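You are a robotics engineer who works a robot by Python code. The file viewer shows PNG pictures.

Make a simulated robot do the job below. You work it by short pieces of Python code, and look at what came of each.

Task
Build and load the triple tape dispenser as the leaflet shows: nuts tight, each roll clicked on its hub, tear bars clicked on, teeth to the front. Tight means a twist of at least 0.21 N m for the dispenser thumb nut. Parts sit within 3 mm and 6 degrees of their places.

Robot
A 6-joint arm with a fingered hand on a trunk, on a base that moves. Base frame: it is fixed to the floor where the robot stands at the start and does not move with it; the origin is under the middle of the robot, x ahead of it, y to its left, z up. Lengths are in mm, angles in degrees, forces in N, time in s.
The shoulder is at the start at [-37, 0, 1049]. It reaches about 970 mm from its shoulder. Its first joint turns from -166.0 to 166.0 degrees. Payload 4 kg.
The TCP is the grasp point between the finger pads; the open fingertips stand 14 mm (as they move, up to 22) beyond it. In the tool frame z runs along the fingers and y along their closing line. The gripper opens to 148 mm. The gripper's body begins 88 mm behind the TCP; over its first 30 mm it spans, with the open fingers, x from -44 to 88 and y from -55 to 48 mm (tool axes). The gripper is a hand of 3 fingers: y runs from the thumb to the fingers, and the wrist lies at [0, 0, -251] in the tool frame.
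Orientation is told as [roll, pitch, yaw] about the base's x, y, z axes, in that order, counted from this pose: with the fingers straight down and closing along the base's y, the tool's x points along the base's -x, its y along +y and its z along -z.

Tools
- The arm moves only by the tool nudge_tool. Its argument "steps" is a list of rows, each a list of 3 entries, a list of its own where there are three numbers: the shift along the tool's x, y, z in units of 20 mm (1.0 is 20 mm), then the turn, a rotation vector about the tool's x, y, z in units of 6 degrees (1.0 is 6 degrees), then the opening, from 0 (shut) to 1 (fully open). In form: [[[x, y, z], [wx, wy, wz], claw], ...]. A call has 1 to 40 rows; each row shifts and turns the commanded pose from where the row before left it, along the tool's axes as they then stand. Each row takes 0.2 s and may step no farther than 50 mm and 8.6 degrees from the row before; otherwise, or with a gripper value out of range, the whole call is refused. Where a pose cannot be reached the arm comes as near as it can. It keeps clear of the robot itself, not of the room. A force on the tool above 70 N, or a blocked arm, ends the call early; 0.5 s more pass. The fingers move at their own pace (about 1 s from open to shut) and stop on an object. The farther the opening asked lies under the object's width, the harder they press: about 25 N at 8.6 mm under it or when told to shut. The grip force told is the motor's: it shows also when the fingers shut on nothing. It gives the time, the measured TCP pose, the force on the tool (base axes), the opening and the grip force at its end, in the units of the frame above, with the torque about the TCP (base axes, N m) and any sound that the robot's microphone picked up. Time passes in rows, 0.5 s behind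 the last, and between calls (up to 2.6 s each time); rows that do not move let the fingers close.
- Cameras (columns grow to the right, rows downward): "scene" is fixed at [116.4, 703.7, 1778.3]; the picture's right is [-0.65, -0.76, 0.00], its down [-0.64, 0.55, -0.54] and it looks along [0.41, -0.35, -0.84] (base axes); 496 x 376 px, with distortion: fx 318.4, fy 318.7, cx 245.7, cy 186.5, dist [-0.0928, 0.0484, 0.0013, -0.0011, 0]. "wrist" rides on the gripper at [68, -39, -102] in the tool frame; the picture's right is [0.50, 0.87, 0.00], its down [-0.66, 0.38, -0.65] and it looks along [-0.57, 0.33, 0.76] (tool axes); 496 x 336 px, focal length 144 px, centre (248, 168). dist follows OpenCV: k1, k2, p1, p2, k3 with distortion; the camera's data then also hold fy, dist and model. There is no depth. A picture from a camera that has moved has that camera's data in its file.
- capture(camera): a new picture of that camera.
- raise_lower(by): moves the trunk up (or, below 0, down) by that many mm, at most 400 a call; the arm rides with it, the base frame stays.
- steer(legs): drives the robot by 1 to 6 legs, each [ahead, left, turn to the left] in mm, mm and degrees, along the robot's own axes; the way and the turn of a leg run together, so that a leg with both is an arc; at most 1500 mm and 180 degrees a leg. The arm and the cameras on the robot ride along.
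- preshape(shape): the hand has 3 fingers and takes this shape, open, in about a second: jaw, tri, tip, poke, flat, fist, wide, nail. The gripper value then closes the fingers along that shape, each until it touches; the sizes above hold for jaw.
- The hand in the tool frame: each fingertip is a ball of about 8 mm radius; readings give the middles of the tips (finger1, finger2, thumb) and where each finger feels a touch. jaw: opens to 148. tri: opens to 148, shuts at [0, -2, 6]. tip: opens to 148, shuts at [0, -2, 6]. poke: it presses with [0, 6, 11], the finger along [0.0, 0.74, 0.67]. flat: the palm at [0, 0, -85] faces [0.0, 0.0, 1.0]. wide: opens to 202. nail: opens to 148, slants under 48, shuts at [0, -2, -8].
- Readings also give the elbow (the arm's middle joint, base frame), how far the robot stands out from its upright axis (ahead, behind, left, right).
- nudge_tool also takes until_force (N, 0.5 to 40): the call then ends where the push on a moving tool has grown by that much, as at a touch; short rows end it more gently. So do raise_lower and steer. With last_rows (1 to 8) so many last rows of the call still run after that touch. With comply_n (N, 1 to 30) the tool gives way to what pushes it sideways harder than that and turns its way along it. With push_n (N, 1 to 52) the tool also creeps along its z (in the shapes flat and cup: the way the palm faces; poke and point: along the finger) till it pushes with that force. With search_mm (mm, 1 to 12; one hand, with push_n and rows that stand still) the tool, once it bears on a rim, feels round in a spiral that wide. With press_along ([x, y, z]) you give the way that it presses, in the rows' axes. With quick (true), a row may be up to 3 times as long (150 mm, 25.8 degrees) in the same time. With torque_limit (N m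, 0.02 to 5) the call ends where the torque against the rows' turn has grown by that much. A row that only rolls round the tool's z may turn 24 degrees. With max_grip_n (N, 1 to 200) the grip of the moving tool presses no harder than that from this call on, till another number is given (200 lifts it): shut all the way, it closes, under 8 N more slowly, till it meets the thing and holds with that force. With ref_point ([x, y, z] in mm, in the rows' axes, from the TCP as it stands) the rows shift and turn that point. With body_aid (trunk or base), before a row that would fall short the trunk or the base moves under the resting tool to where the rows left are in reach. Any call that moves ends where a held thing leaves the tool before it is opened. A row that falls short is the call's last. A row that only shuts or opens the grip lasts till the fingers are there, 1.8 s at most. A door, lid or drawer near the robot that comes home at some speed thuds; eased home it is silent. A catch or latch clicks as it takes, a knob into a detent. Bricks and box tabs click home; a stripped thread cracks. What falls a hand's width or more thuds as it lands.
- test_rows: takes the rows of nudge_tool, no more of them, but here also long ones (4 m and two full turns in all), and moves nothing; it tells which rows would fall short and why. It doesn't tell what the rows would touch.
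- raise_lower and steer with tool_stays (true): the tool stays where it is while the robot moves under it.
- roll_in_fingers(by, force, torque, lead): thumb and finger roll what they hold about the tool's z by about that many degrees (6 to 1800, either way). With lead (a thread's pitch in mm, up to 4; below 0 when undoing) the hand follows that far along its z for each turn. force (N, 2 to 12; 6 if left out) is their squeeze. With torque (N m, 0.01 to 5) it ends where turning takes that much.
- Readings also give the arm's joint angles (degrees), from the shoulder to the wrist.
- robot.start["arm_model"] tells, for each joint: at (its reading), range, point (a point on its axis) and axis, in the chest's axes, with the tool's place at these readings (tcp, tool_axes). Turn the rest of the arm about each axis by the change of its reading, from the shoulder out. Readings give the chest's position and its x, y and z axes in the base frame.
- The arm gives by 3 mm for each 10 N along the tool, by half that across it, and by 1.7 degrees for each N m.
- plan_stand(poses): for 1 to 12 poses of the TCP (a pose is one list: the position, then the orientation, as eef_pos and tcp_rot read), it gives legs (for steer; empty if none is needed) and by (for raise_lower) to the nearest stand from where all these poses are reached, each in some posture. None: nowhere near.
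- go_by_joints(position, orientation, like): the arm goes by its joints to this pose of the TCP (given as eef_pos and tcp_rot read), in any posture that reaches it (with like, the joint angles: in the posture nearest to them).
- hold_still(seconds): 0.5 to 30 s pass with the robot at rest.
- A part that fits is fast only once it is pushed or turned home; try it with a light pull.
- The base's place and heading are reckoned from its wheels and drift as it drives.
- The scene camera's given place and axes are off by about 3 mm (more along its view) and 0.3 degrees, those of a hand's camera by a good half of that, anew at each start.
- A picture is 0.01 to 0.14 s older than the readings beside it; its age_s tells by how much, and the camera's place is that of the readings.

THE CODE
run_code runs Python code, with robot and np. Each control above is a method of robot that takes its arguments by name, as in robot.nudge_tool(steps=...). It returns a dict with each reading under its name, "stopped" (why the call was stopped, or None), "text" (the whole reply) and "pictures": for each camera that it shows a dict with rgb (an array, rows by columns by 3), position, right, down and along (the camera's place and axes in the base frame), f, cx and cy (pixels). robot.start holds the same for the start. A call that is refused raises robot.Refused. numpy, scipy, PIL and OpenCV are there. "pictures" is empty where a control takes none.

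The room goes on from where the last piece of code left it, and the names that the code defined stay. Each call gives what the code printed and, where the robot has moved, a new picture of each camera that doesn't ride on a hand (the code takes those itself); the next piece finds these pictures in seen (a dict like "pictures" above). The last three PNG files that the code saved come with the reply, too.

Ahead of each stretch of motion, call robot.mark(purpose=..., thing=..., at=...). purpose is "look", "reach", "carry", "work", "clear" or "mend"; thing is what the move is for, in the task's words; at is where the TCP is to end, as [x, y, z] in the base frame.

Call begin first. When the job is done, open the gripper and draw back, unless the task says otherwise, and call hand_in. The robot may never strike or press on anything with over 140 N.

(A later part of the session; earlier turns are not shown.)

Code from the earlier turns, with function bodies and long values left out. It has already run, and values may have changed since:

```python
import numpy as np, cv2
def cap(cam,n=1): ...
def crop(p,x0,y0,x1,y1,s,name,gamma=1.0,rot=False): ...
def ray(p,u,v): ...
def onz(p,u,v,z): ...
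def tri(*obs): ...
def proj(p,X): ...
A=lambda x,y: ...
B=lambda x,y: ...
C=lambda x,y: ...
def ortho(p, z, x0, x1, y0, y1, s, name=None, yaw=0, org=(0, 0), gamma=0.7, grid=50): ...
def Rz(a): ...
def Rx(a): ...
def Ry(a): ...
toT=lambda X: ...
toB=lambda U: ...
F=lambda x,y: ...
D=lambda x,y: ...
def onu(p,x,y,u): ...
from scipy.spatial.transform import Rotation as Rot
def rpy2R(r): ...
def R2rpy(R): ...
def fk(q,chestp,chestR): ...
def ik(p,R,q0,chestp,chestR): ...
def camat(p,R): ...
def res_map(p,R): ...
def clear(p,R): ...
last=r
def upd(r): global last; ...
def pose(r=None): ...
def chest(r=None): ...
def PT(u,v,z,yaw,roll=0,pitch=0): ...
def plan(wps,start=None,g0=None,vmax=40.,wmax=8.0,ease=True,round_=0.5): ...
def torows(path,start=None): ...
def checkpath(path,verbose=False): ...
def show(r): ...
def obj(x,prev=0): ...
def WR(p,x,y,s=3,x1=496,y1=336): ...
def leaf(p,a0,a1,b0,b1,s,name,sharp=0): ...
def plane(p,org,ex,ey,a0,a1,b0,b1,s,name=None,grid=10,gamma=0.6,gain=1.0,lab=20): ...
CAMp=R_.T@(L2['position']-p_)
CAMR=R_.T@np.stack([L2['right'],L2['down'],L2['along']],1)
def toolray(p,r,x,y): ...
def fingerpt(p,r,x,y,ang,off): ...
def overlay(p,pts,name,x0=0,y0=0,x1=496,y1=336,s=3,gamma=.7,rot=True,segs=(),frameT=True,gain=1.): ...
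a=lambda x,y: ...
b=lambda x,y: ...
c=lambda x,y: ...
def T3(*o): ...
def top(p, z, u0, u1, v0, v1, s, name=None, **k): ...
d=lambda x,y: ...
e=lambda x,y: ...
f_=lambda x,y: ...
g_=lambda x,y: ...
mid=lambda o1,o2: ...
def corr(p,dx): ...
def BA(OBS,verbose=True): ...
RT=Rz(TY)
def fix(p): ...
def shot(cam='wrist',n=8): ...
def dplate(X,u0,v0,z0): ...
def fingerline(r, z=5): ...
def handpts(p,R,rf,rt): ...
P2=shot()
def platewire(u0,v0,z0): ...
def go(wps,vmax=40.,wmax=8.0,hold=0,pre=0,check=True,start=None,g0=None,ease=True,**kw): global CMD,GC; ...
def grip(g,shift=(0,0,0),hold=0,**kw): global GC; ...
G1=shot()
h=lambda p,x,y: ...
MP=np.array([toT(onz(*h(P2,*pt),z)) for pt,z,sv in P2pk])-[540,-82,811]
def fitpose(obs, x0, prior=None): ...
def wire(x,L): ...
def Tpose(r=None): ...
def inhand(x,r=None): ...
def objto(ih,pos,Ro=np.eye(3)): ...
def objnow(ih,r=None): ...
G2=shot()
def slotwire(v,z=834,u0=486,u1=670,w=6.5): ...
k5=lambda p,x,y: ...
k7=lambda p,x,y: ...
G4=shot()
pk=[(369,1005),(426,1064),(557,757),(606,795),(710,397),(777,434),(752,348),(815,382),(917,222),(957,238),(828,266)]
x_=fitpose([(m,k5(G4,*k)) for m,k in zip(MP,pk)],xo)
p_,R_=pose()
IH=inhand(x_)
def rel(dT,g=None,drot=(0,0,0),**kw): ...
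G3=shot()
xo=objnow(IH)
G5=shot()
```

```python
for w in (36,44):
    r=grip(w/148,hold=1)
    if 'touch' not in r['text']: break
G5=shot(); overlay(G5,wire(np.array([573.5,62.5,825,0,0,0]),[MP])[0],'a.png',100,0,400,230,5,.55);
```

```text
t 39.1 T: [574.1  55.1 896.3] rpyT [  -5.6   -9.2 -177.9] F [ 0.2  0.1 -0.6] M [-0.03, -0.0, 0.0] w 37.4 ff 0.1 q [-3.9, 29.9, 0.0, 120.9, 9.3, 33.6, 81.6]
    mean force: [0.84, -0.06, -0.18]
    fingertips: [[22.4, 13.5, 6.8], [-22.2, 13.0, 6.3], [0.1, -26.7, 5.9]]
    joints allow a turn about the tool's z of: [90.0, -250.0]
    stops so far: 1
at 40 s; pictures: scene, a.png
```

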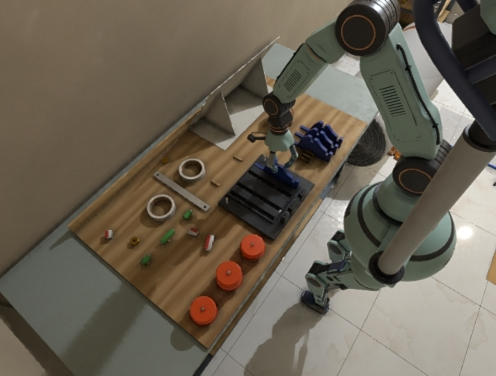

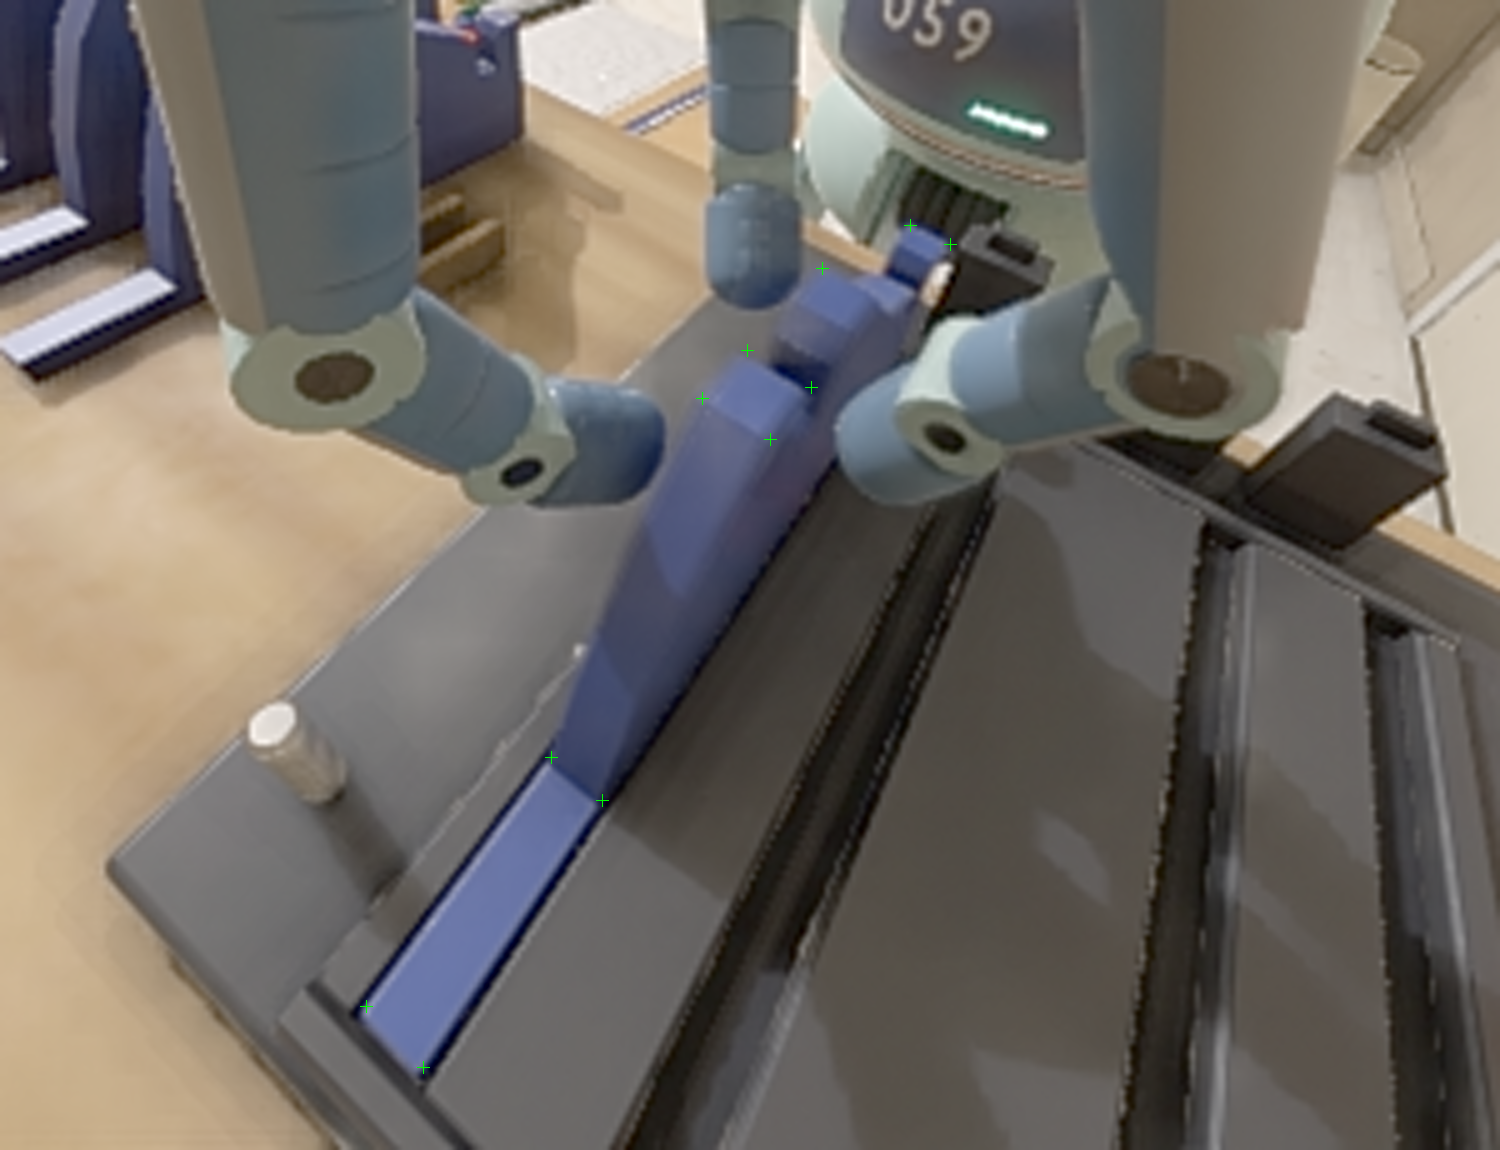

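```python
G5=shot(); crop(G5,190,0,340,200,7,'a.png',.55,True)
p_,R_=pose(); print(R_.T@(G5['raw']['position']-p_),CAMp)
```

```text
[  67.   -37.8 -102.6] [  68.4  -37.6 -103.7]
at 40 s; pictures: a.png
```

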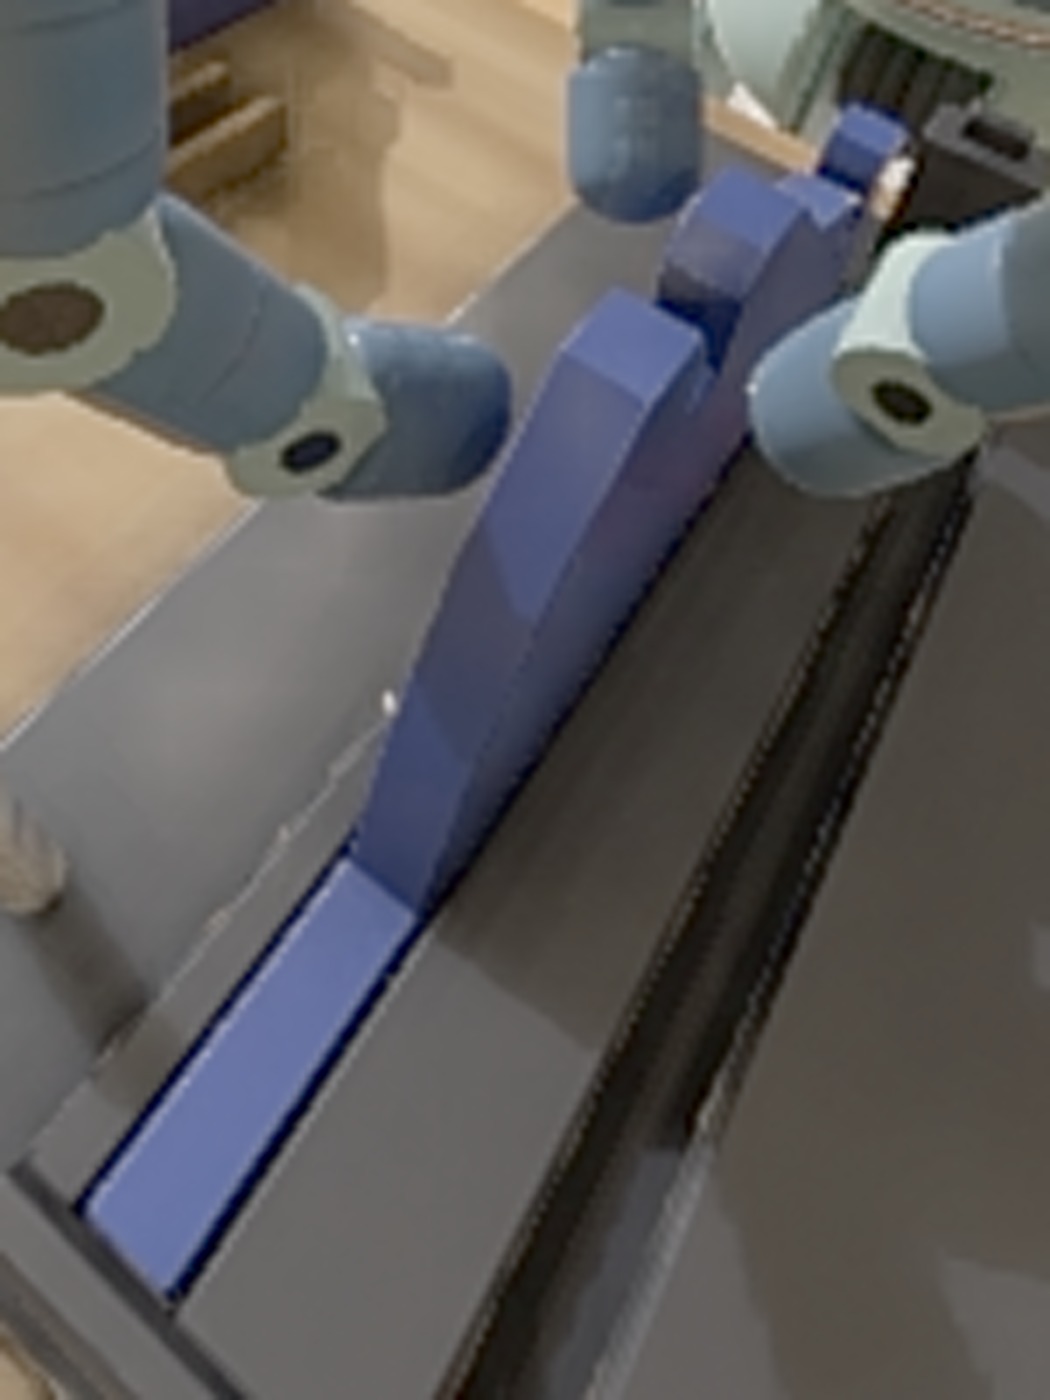

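```python
k7b=lambda p,x,y:WR(p,x,y,7,340,200)
pk=[(85,1215),(168,1298),(347,855),(417,912),(562,352),(648,403),(617,287),(703,336),(853,102),(903,125),(735,167)]
x1_=fitpose([(m,k7b(G5,*k)) for m,k in zip(MP,pk)],[573.5,62.5,825,0,0,0])
robot.mark(purpose='reach',thing='side plate',at=list(toB([532,-132,869])))
go([rel([0,0,36]),PT(552,-50,945,-180)+(32/148,),PT(532,-132,912,-180)],vmax=35,max_grip_n=22)
H2=shot()
overlay(H2,wire(np.array([540,-126.7,811,0,0,0]),[MP])[0],'a.png',0,0,400,230,4,.55,segs=wire(x1_,platewire(0,0,0)));
```

```text
fit [574.37, 62.07, 825.7, -0.14, 0.29, 0.43] sd [0.09, 0.21, 0.22, 0.18, 0.13, 0.12] rms 0.54
rows 8 ik err 0.0 qmin [ -4.1  17.6 120.7   2.   21.7  60.9] qmax [ 21.8  26.8 131.1   8.6  37.2  84. ]
t 41.9 T: [ 532.  -133.1  911.5] rpyT [   0.2    0.4 -179.8] F [ 0.6 -0.4  0.8] M [-0.03, 0.06, 0.02] w 31.6 ff 0.1 q [21.8, 23.5, 0.0, 130.5, 5.3, 20.8, 60.7]
    fingertips: [[20.3, 12.0, 5.4], [-21.0, 11.5, 6.0], [0.0, -23.8, 5.8]]
    joints allow a turn about the tool's z of: [110.0, -230.0]
    stops so far: 1
at 42 s; pictures: scene, a.png
```

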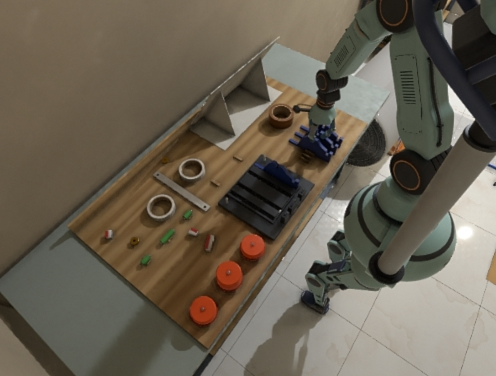

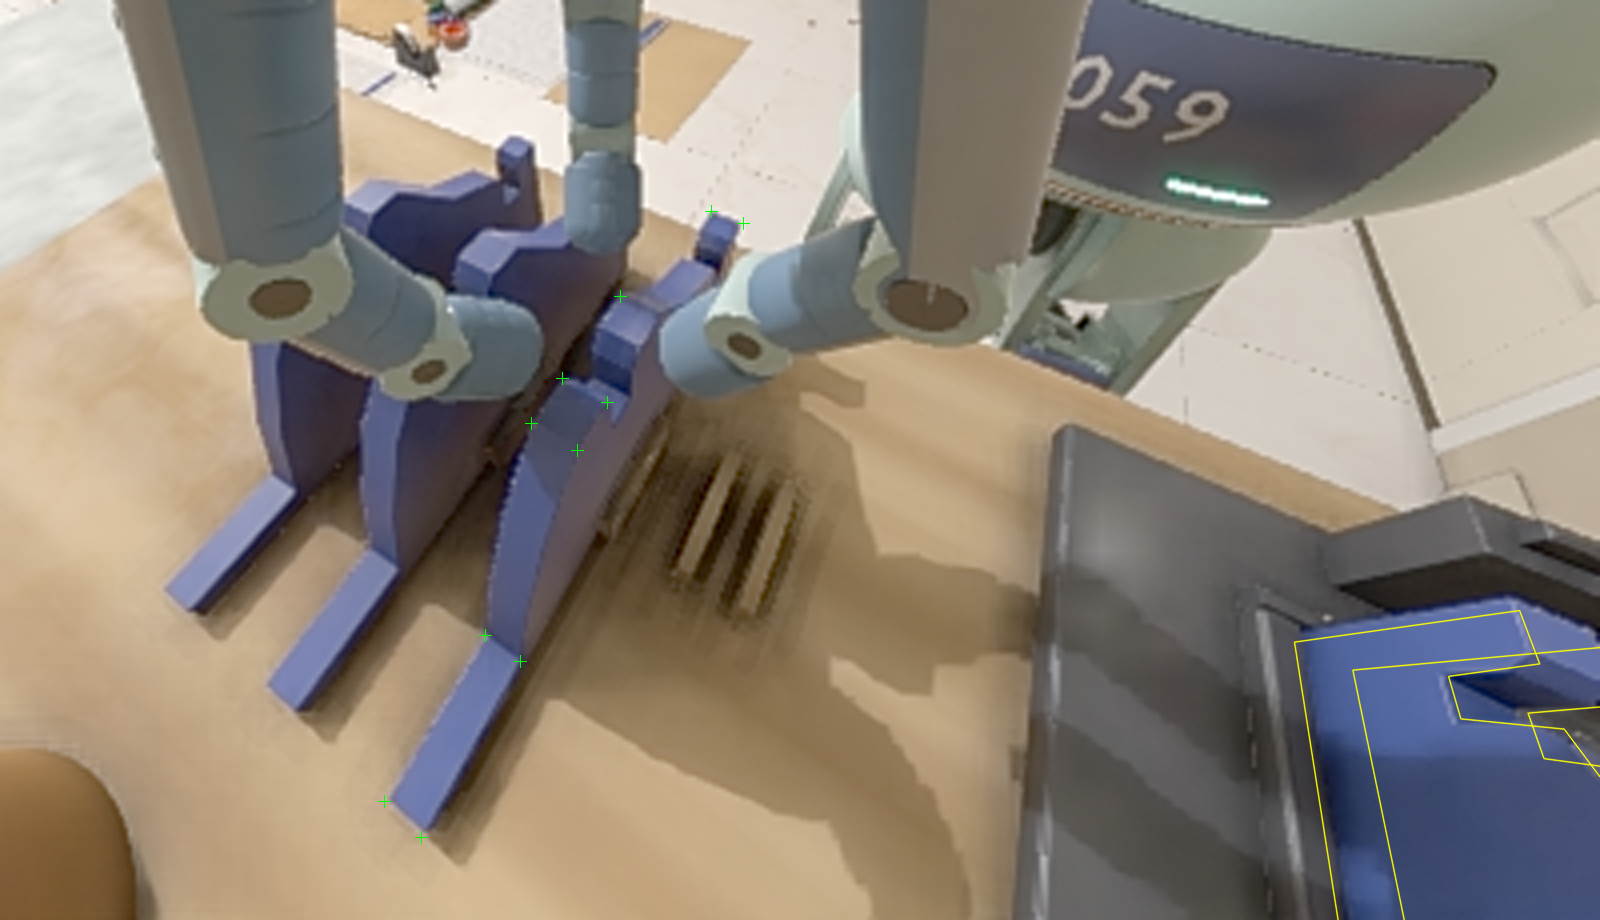

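```python
go([PT(531,-131.8,885,-180),PT(531,-131.3,868,-180)],vmax=18)
r=grip(0,hold=3)
G6=shot(); overlay(G6,wire(np.array([540,-126.7,811,0,0,0]),[MP])[0],'a.png',100,0,400,230,5,.55);
```

```text
rows 4 ik err 0.0 qmin [ 21.6  24.6 130.1   5.6  15.1  58.9] qmax [ 21.9  30.2 130.5   7.3  19.9  60.3]
t 43.1 T: [ 531.1 -130.8  867.6] rpyT [  -0.1    0.  -179.9] F [ 0.8 -0.1 -0.6] M [-0.01, -0.01, -0.01] w 31.6 ff 0.1 q [21.5, 30.3, 0.0, 130.1, 8.0, 15.0, 58.2]
    fingertips: [[20.3, 12.0, 5.4], [-21.0, 11.5, 6.0], [0.0, -23.8, 5.8]]
    joints allow a turn about the tool's z of: [110.0, -230.0]
    stops so far: 1
t 44.8 T: [ 530.9 -130.7  867.5] rpyT [  -0.1    0.1 -179.7] F [-0.3  0.1 -0.6] M [-0.03, -0.0, -0.02] w 12.9 ff 22.1 q [21.5, 30.3, 0.0, 130.1, 8.1, 14.9, 58.1]
    mean force: [0.41, -0.29, 0.66]
    fingertips: [[3.8, 5.8, 4.7], [-8.3, 6.1, 3.1], [0.6, -16.8, 5.6]]
    touch: [[2.1, 2.2, 6.7], -, [0.1, -12.1, 6.4]]
    joints allow a turn about the tool's z of: [110.0, -230.0]
    stops so far: 1
at 45 s; pictures: scene, a.png
```

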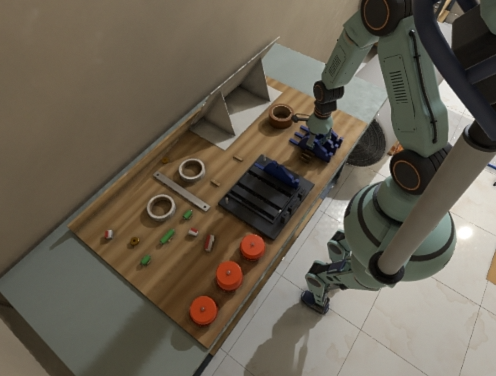

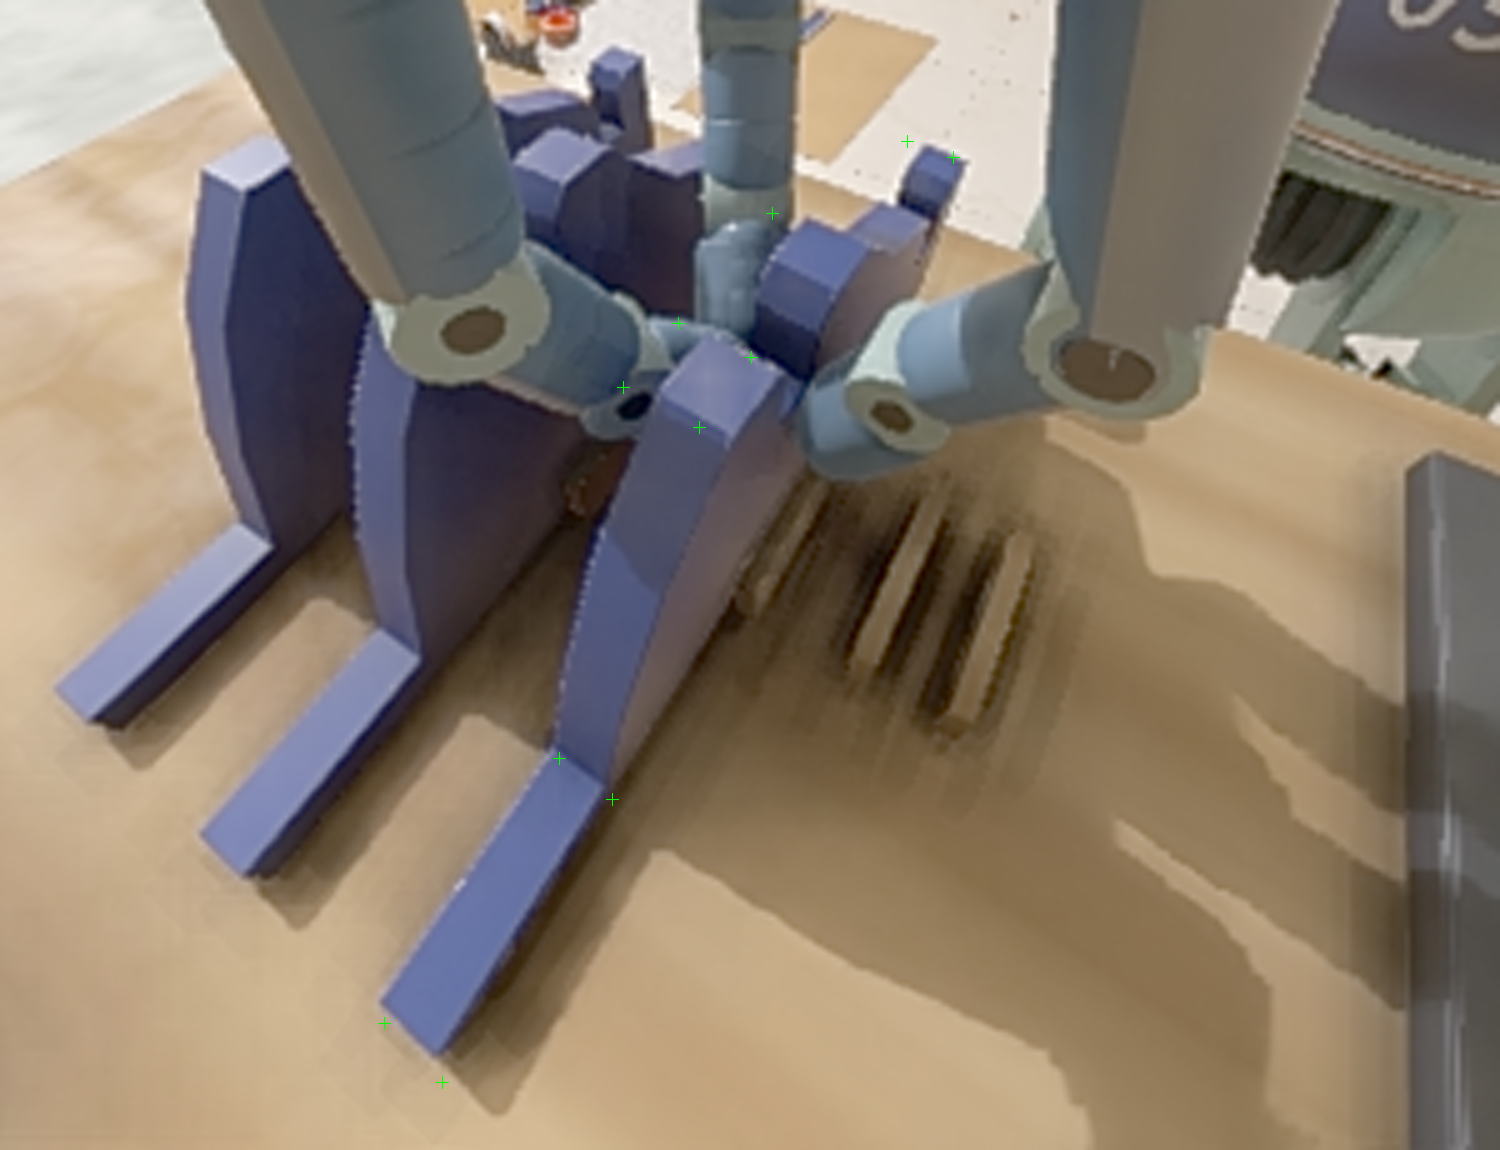

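```python
robot.mark(purpose='carry',thing='side plate',at=list(toB([565,99,882])))
go([rel([0,2,40]),PT(540,-80,965,-180),PT(558,20,982,-180),PT(566,99,978,-180)],vmax=32)
G6=shot(); crop(G6,100,0,400,230,5,'a.png',.55,True)
```

```text
rows 11 ik err 0.0 qmin [-14.6  12.  127.3  -2.4  17.4  59.2] qmax [ 21.6  27.4 131.4   6.8  33.1 104. ]
t 47.4 T: [567.9  98.9 979.5] rpyT [  0.2   0.  179.8] F [ 0.1  0.8 -0.7] M [-0.0, -0.01, -0.01] w 12.9 ff 21.9 q [-14.7, 14.9, 0.0, 126.8, -2.7, 33.6, 104.6]
    fingertips: [[2.7, 6.3, 3.3], [-8.3, 6.1, 3.1], [0.0, -16.7, 4.8]]
    touch: [-, -, [-0.2, -10.6, 5.3]]
    joints allow a turn about the tool's z of: [70.0, -270.0]
    stops so far: 1
at 47 s; pictures: scene, a.png
```

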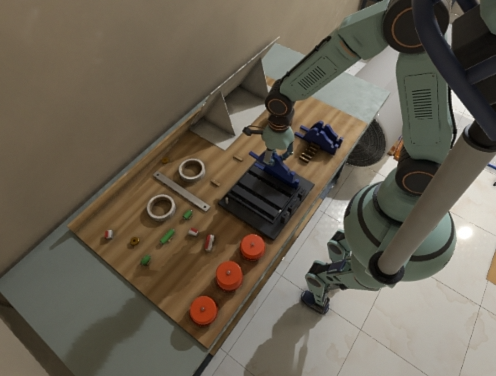

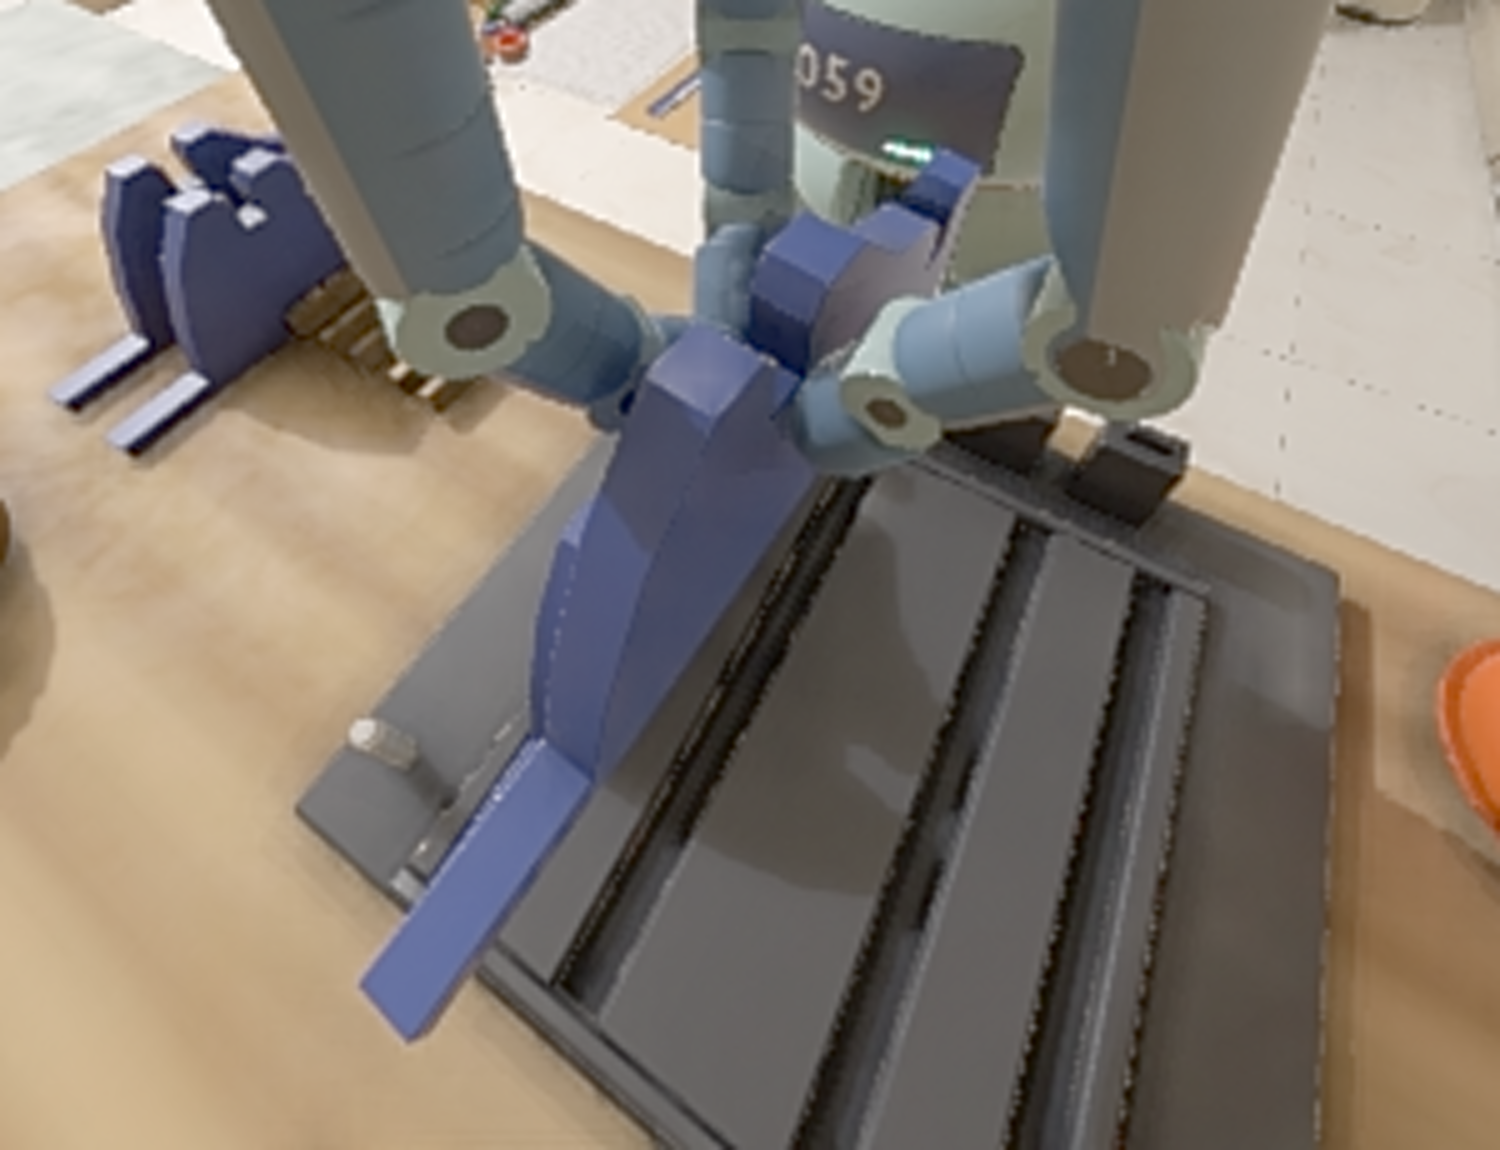

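```python
pk=[(361,987),(411,1042),(542,738),(592,778),(647,375),(712,418),(702,322),(772,360),(942,147),(981,167),(805,212)]
x_=fitpose([(m,k5(G6,*k)) for m,k in zip(MP,pk)],[575,103,922,0,0,0])
P_,R_=pose(); Rp=Rot.from_rotvec(np.radians(x_[3:])).as_matrix()
print('tips in plate frame',[Rp.T@(toT(P_+R_@np.array(t))-x_[:3]) for t in last['fingertips']])
IH=inhand(x_); p,R=objto(IH,[574.2,103.6,825]); print(toT(p),R2rpy(RT.T@R))
top(G6,834,470,690,30,260,6,'a.png',gamma=.45,grid=10,lab=10);
```

```text
fit [575.59, 102.05, 924.38, -3.06, -0.47, -4.03] sd [0.08, 0.2, 0.2, 0.17, 0.1, 0.11] rms 0.67
tips in plate frame [array([ -3.8, -12.6,  51.3]), array([-14.8, -13.1,  51.6]), array([-8.1, 10.2, 51. ])]
[567.3  97.  879.9] [  -2.9   -0.4 -176.2]
at 47 s; pictures: a.png
```

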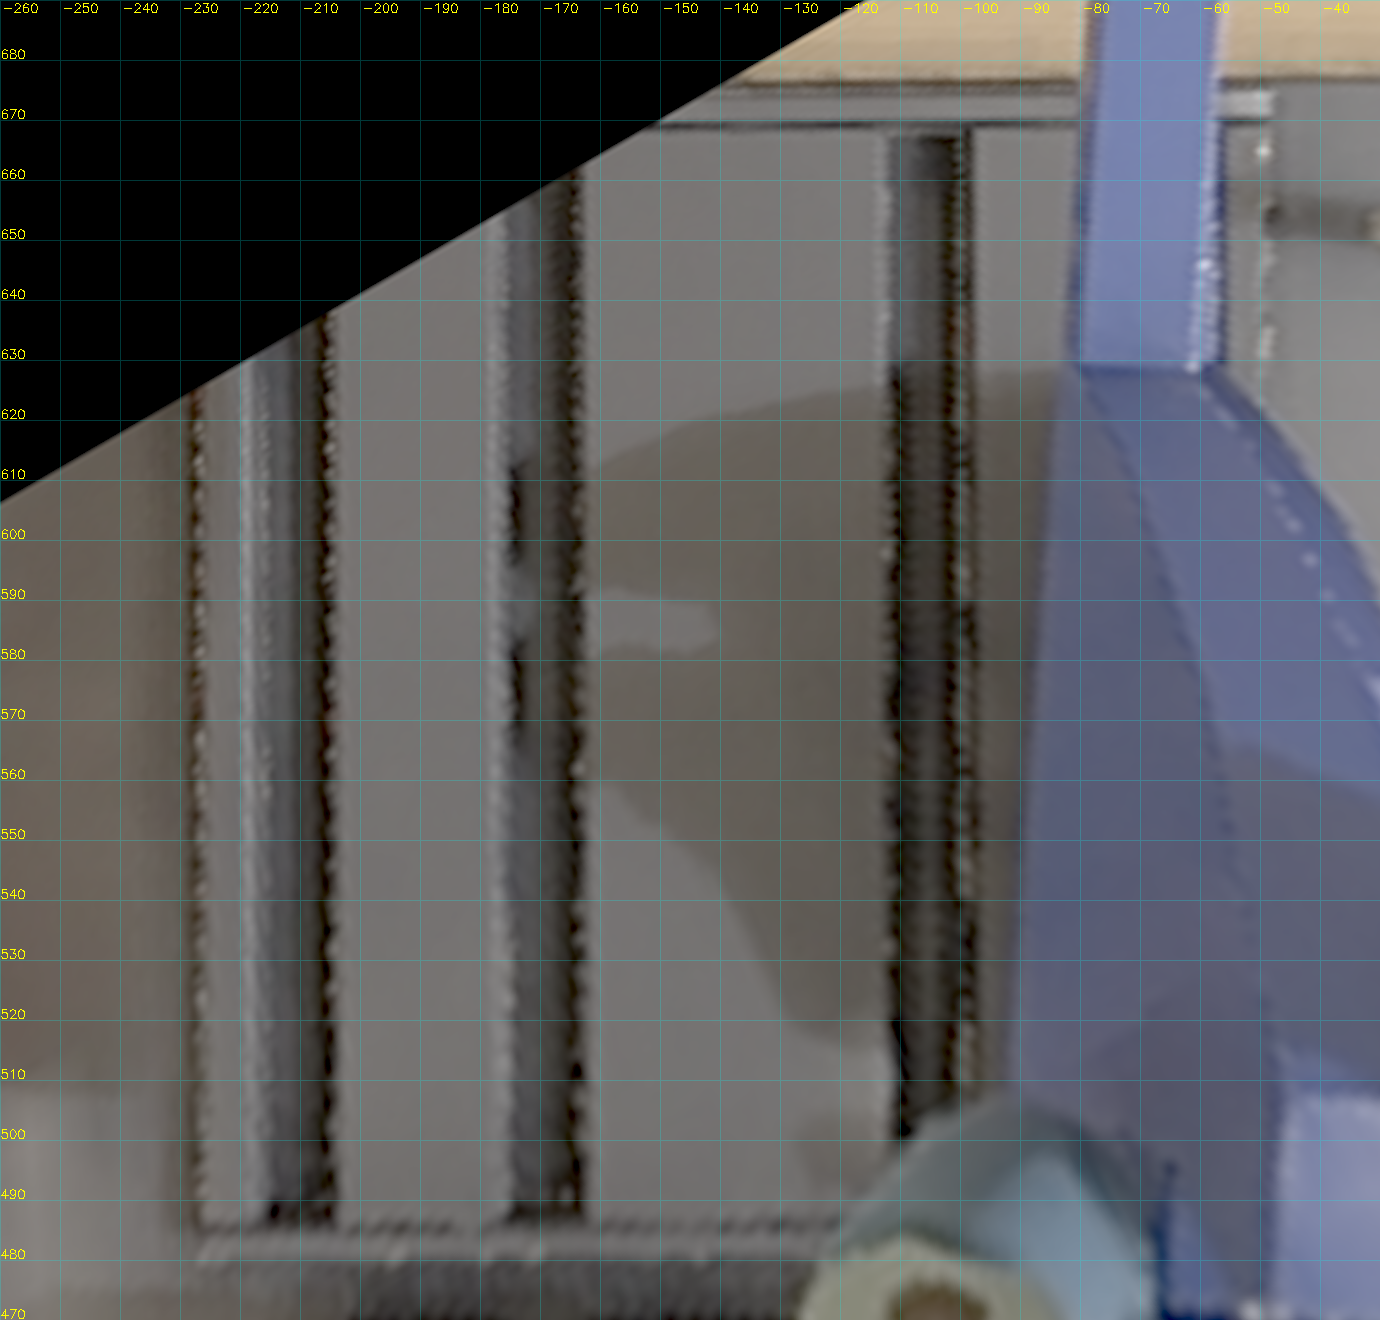

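```python
go([objto(IH,[574.2,105,905]),objto(IH,[574.2,104.5,841])],vmax=22,wmax=3)
G7=shot(); xo=objnow(IH); print(xo)
overlay(G7,wire(xo,[MP])[0],'a.png',100,0,400,230,5,.55);
top(G7,834,470,690,30,260,6,'b.png',gamma=.45,grid=10,lab=10);
```

```text
rows 6 ik err 0.0 qmin [-14.   15.2 127.2  -0.9  20.4  90.9] qmax [-12.2  26.4 128.4   5.2  32.7 101.2]
t 49.1 T: [567.9  97.6 894.9] rpyT [  -3.2   -0.6 -176.4] F [ 0.   0.6 -0.9] M [-0.0, 0.03, -0.01] w 12.9 ff 21.7 q [-11.9, 26.6, 0.0, 128.1, 6.3, 20.6, 89.9]
    fingertips: [[2.7, 6.3, 3.3], [-8.3, 6.1, 3.1], [0.0, -16.7, 4.8]]
    touch: [-, -, [0.2, -10.4, 5.3]]
    joints allow a turn about the tool's z of: [80.0, -260.0]
    stops so far: 1
[574.6 104.5 840.    0.3   0.2  -0.2]
at 49 s; pictures: scene, a.png, b.png
```

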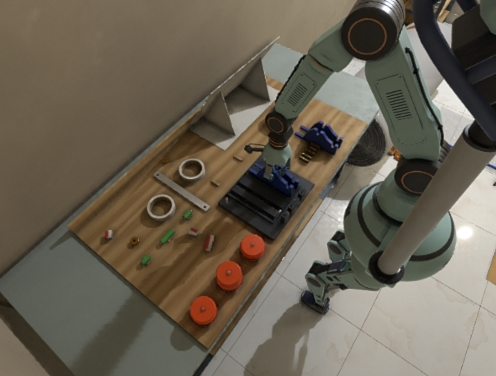

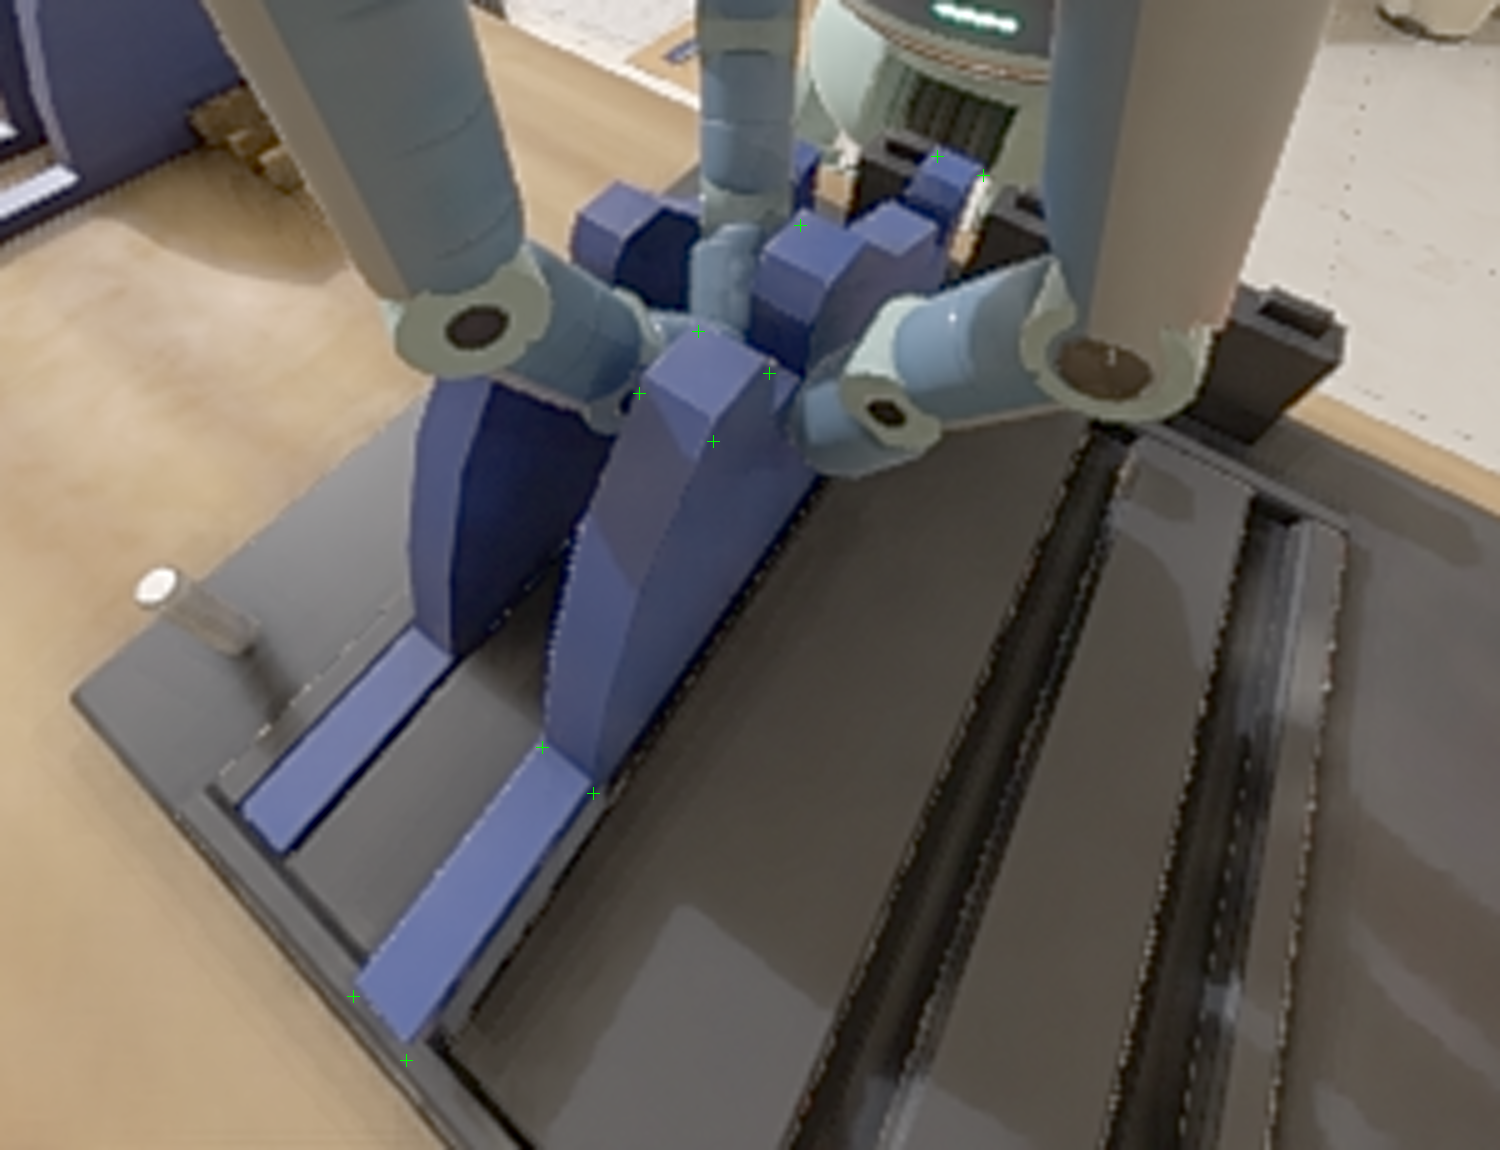

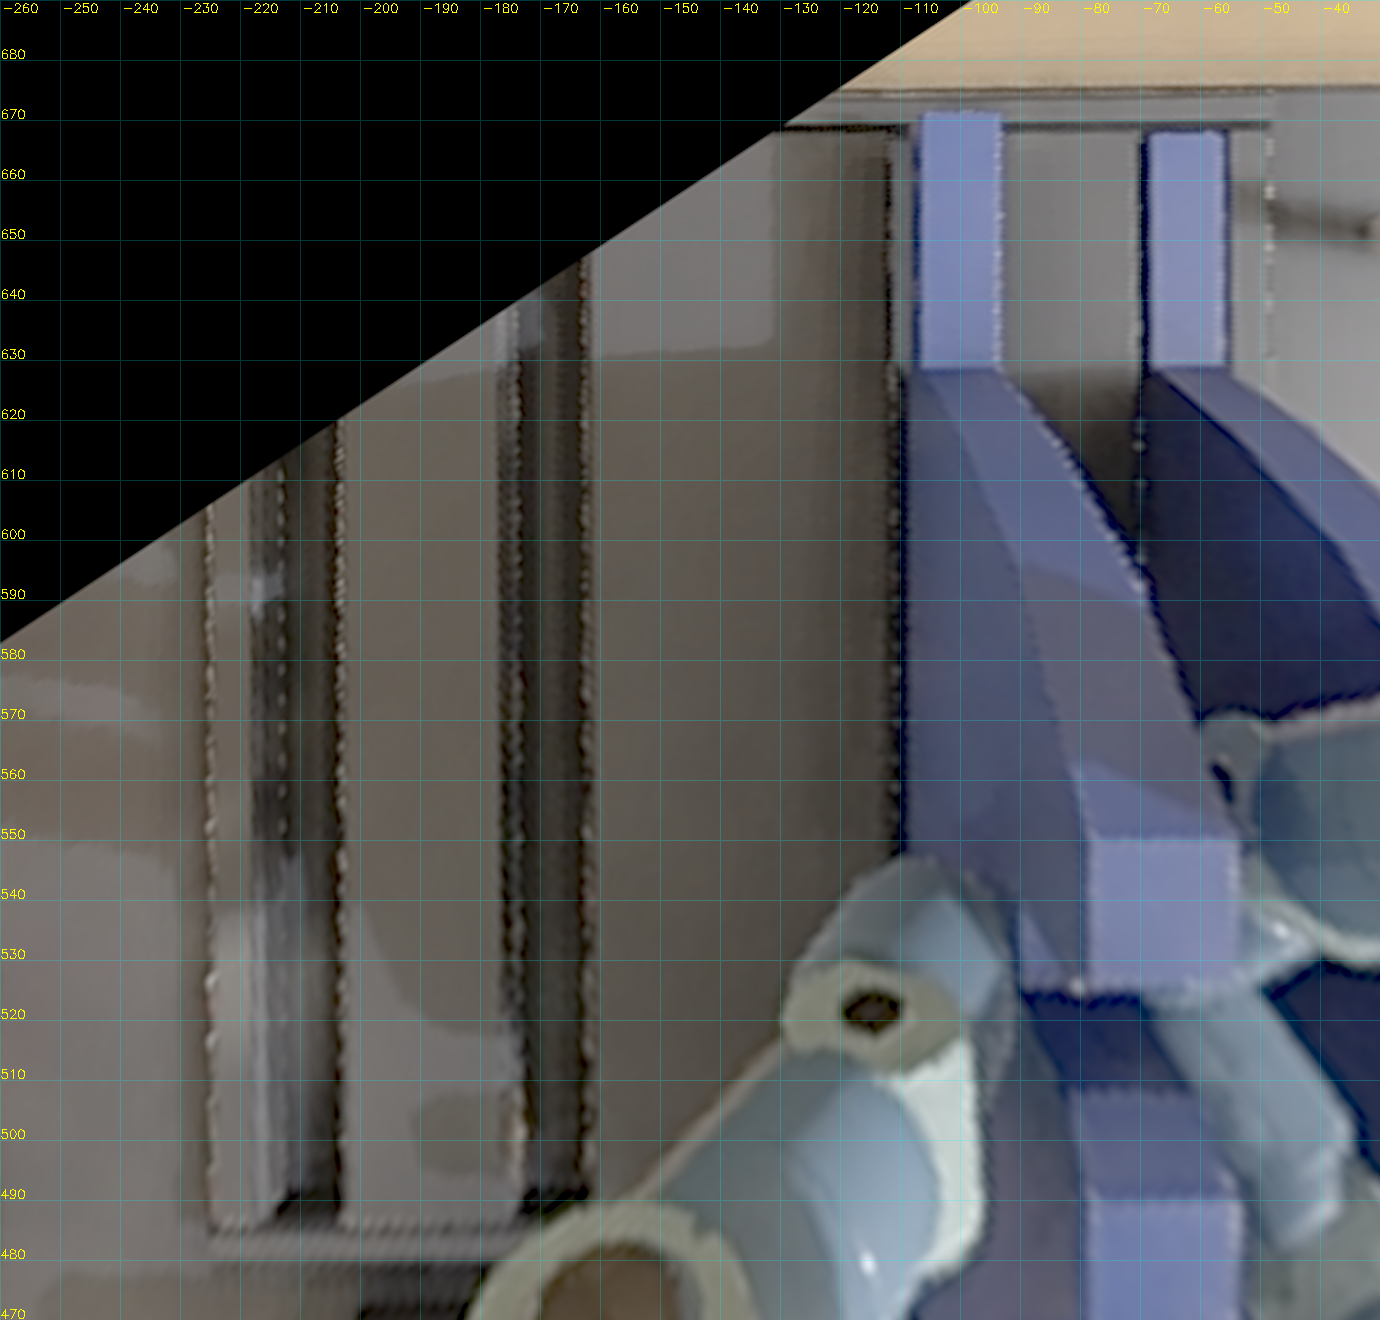

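```python
for s_ in (P2,G1,G2,G3,G4,G5,G6,G7,H2):
    p_,R_=pose(s_['r']); print(R_.T@(s_['raw']['position']-p_), np.round(np.degrees(Rot.from_matrix((R_@CAMR).T@np.stack([s_['raw'][k] for k in('right','down','along')],1)).as_rotvec()),2).tolist())
pk=[(357,985),(407,1042),(542,739),(591,779),(645,375),(712,418),(702,322),(772,360),(942,147),(981,167),(805,212)]
x_=fitpose([(m,k5(G7,*k)) for m,k in zip(MP,pk)],xo)
print('tail',[toT(onz(*k5(G7,*k),834)) for k in [(240,810),(279,855)]], x_[:3]+Rot.from_rotvec(np.radians(x_[3:])).apply([94.45,0,8]))
```

```text
[  68.3  -38.8 -102.6] [-0.14, 0.21, -0.17]
[  68.   -38.3 -100.9] [0.01, 0.11, -0.02]
[  66.5  -38.2 -101. ] [-0.09, 0.23, -0.19]
[  67.3  -37.7 -101.3] [0.01, 0.2, -0.02]
[  67.4  -37.9 -102.4] [-0.11, 0.18, -0.05]
[  67.   -37.8 -102.6] [0.06, 0.21, -0.06]
[  68.   -39.  -102.4] [-0.19, 0.11, -0.08]
[  66.   -38.5 -103.6] [-0.09, 0.19, -0.1]
[  67.1  -40.1 -100.9] [0.02, 0.19, -0.04]
fit [573.19, 103.81, 841.15, 0.24, 0.09, -0.33] sd [0.08, 0.2, 0.2, 0.17, 0.1, 0.11] rms 0.6
tail [array([668.1,  56.7, 834. ]), array([668.1,  68.4, 834. ])] [667.7 103.2 849. ]
at 49 s; pictures: none, as the robot has not moved
```

```python
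CAMp=np.array([67.3,-38.5,-102.0]); CAMR=CAMR@Rot.from_rotvec(np.radians([-0.06,0.18,-0.08])).as_matrix()
IH=inhand(x_)
go([objto(IH,[573.8,104.1,837]),objto(IH,[573.8,104.1,820])],vmax=5,until_force=6)
G8=shot(); xo=objnow(IH); print(xo)
overlay(G8,wire(np.array([573.8,104,825.5,0,0,0]),[MP])[0],'a.png',100,0,400,230,5,.55);
```

```text
rows 6 ik err 0.0 qmin [-12.1  27.1 127.7   5.7  17.6  89.6] qmax [-12.1  29.9 128.    6.3  20.3  90.3]
t 50.7 T: [567.9  99.6 880.6] rpyT [  -2.7   -0.3 -175.8] F [-0.7  0.4 -0.5] M [0.0, 0.0, 0.03] w 13.0 ff 21.8 q [-12.3, 29.0, 0.0, 128.0, 5.5, 18.1, 90.3]
    fingertips: [[2.7, 6.3, 3.3], [-7.1, 6.2, 3.1], [0.0, -16.7, 4.8]]
    touch: [-, -, [-0.5, -10.3, 4.8]]
    joints allow a turn about the tool's z of: [80.0, -260.0]
    stops so far: 1
    stopped in row 6: the force on the tool changed by as much as was asked; the commanded pose now lies on the row's line, as far along as the tool got
[573.5 105.4 826.8  -0.2  -0.2   0.3]
at 51 s; pictures: scene, a.png
```

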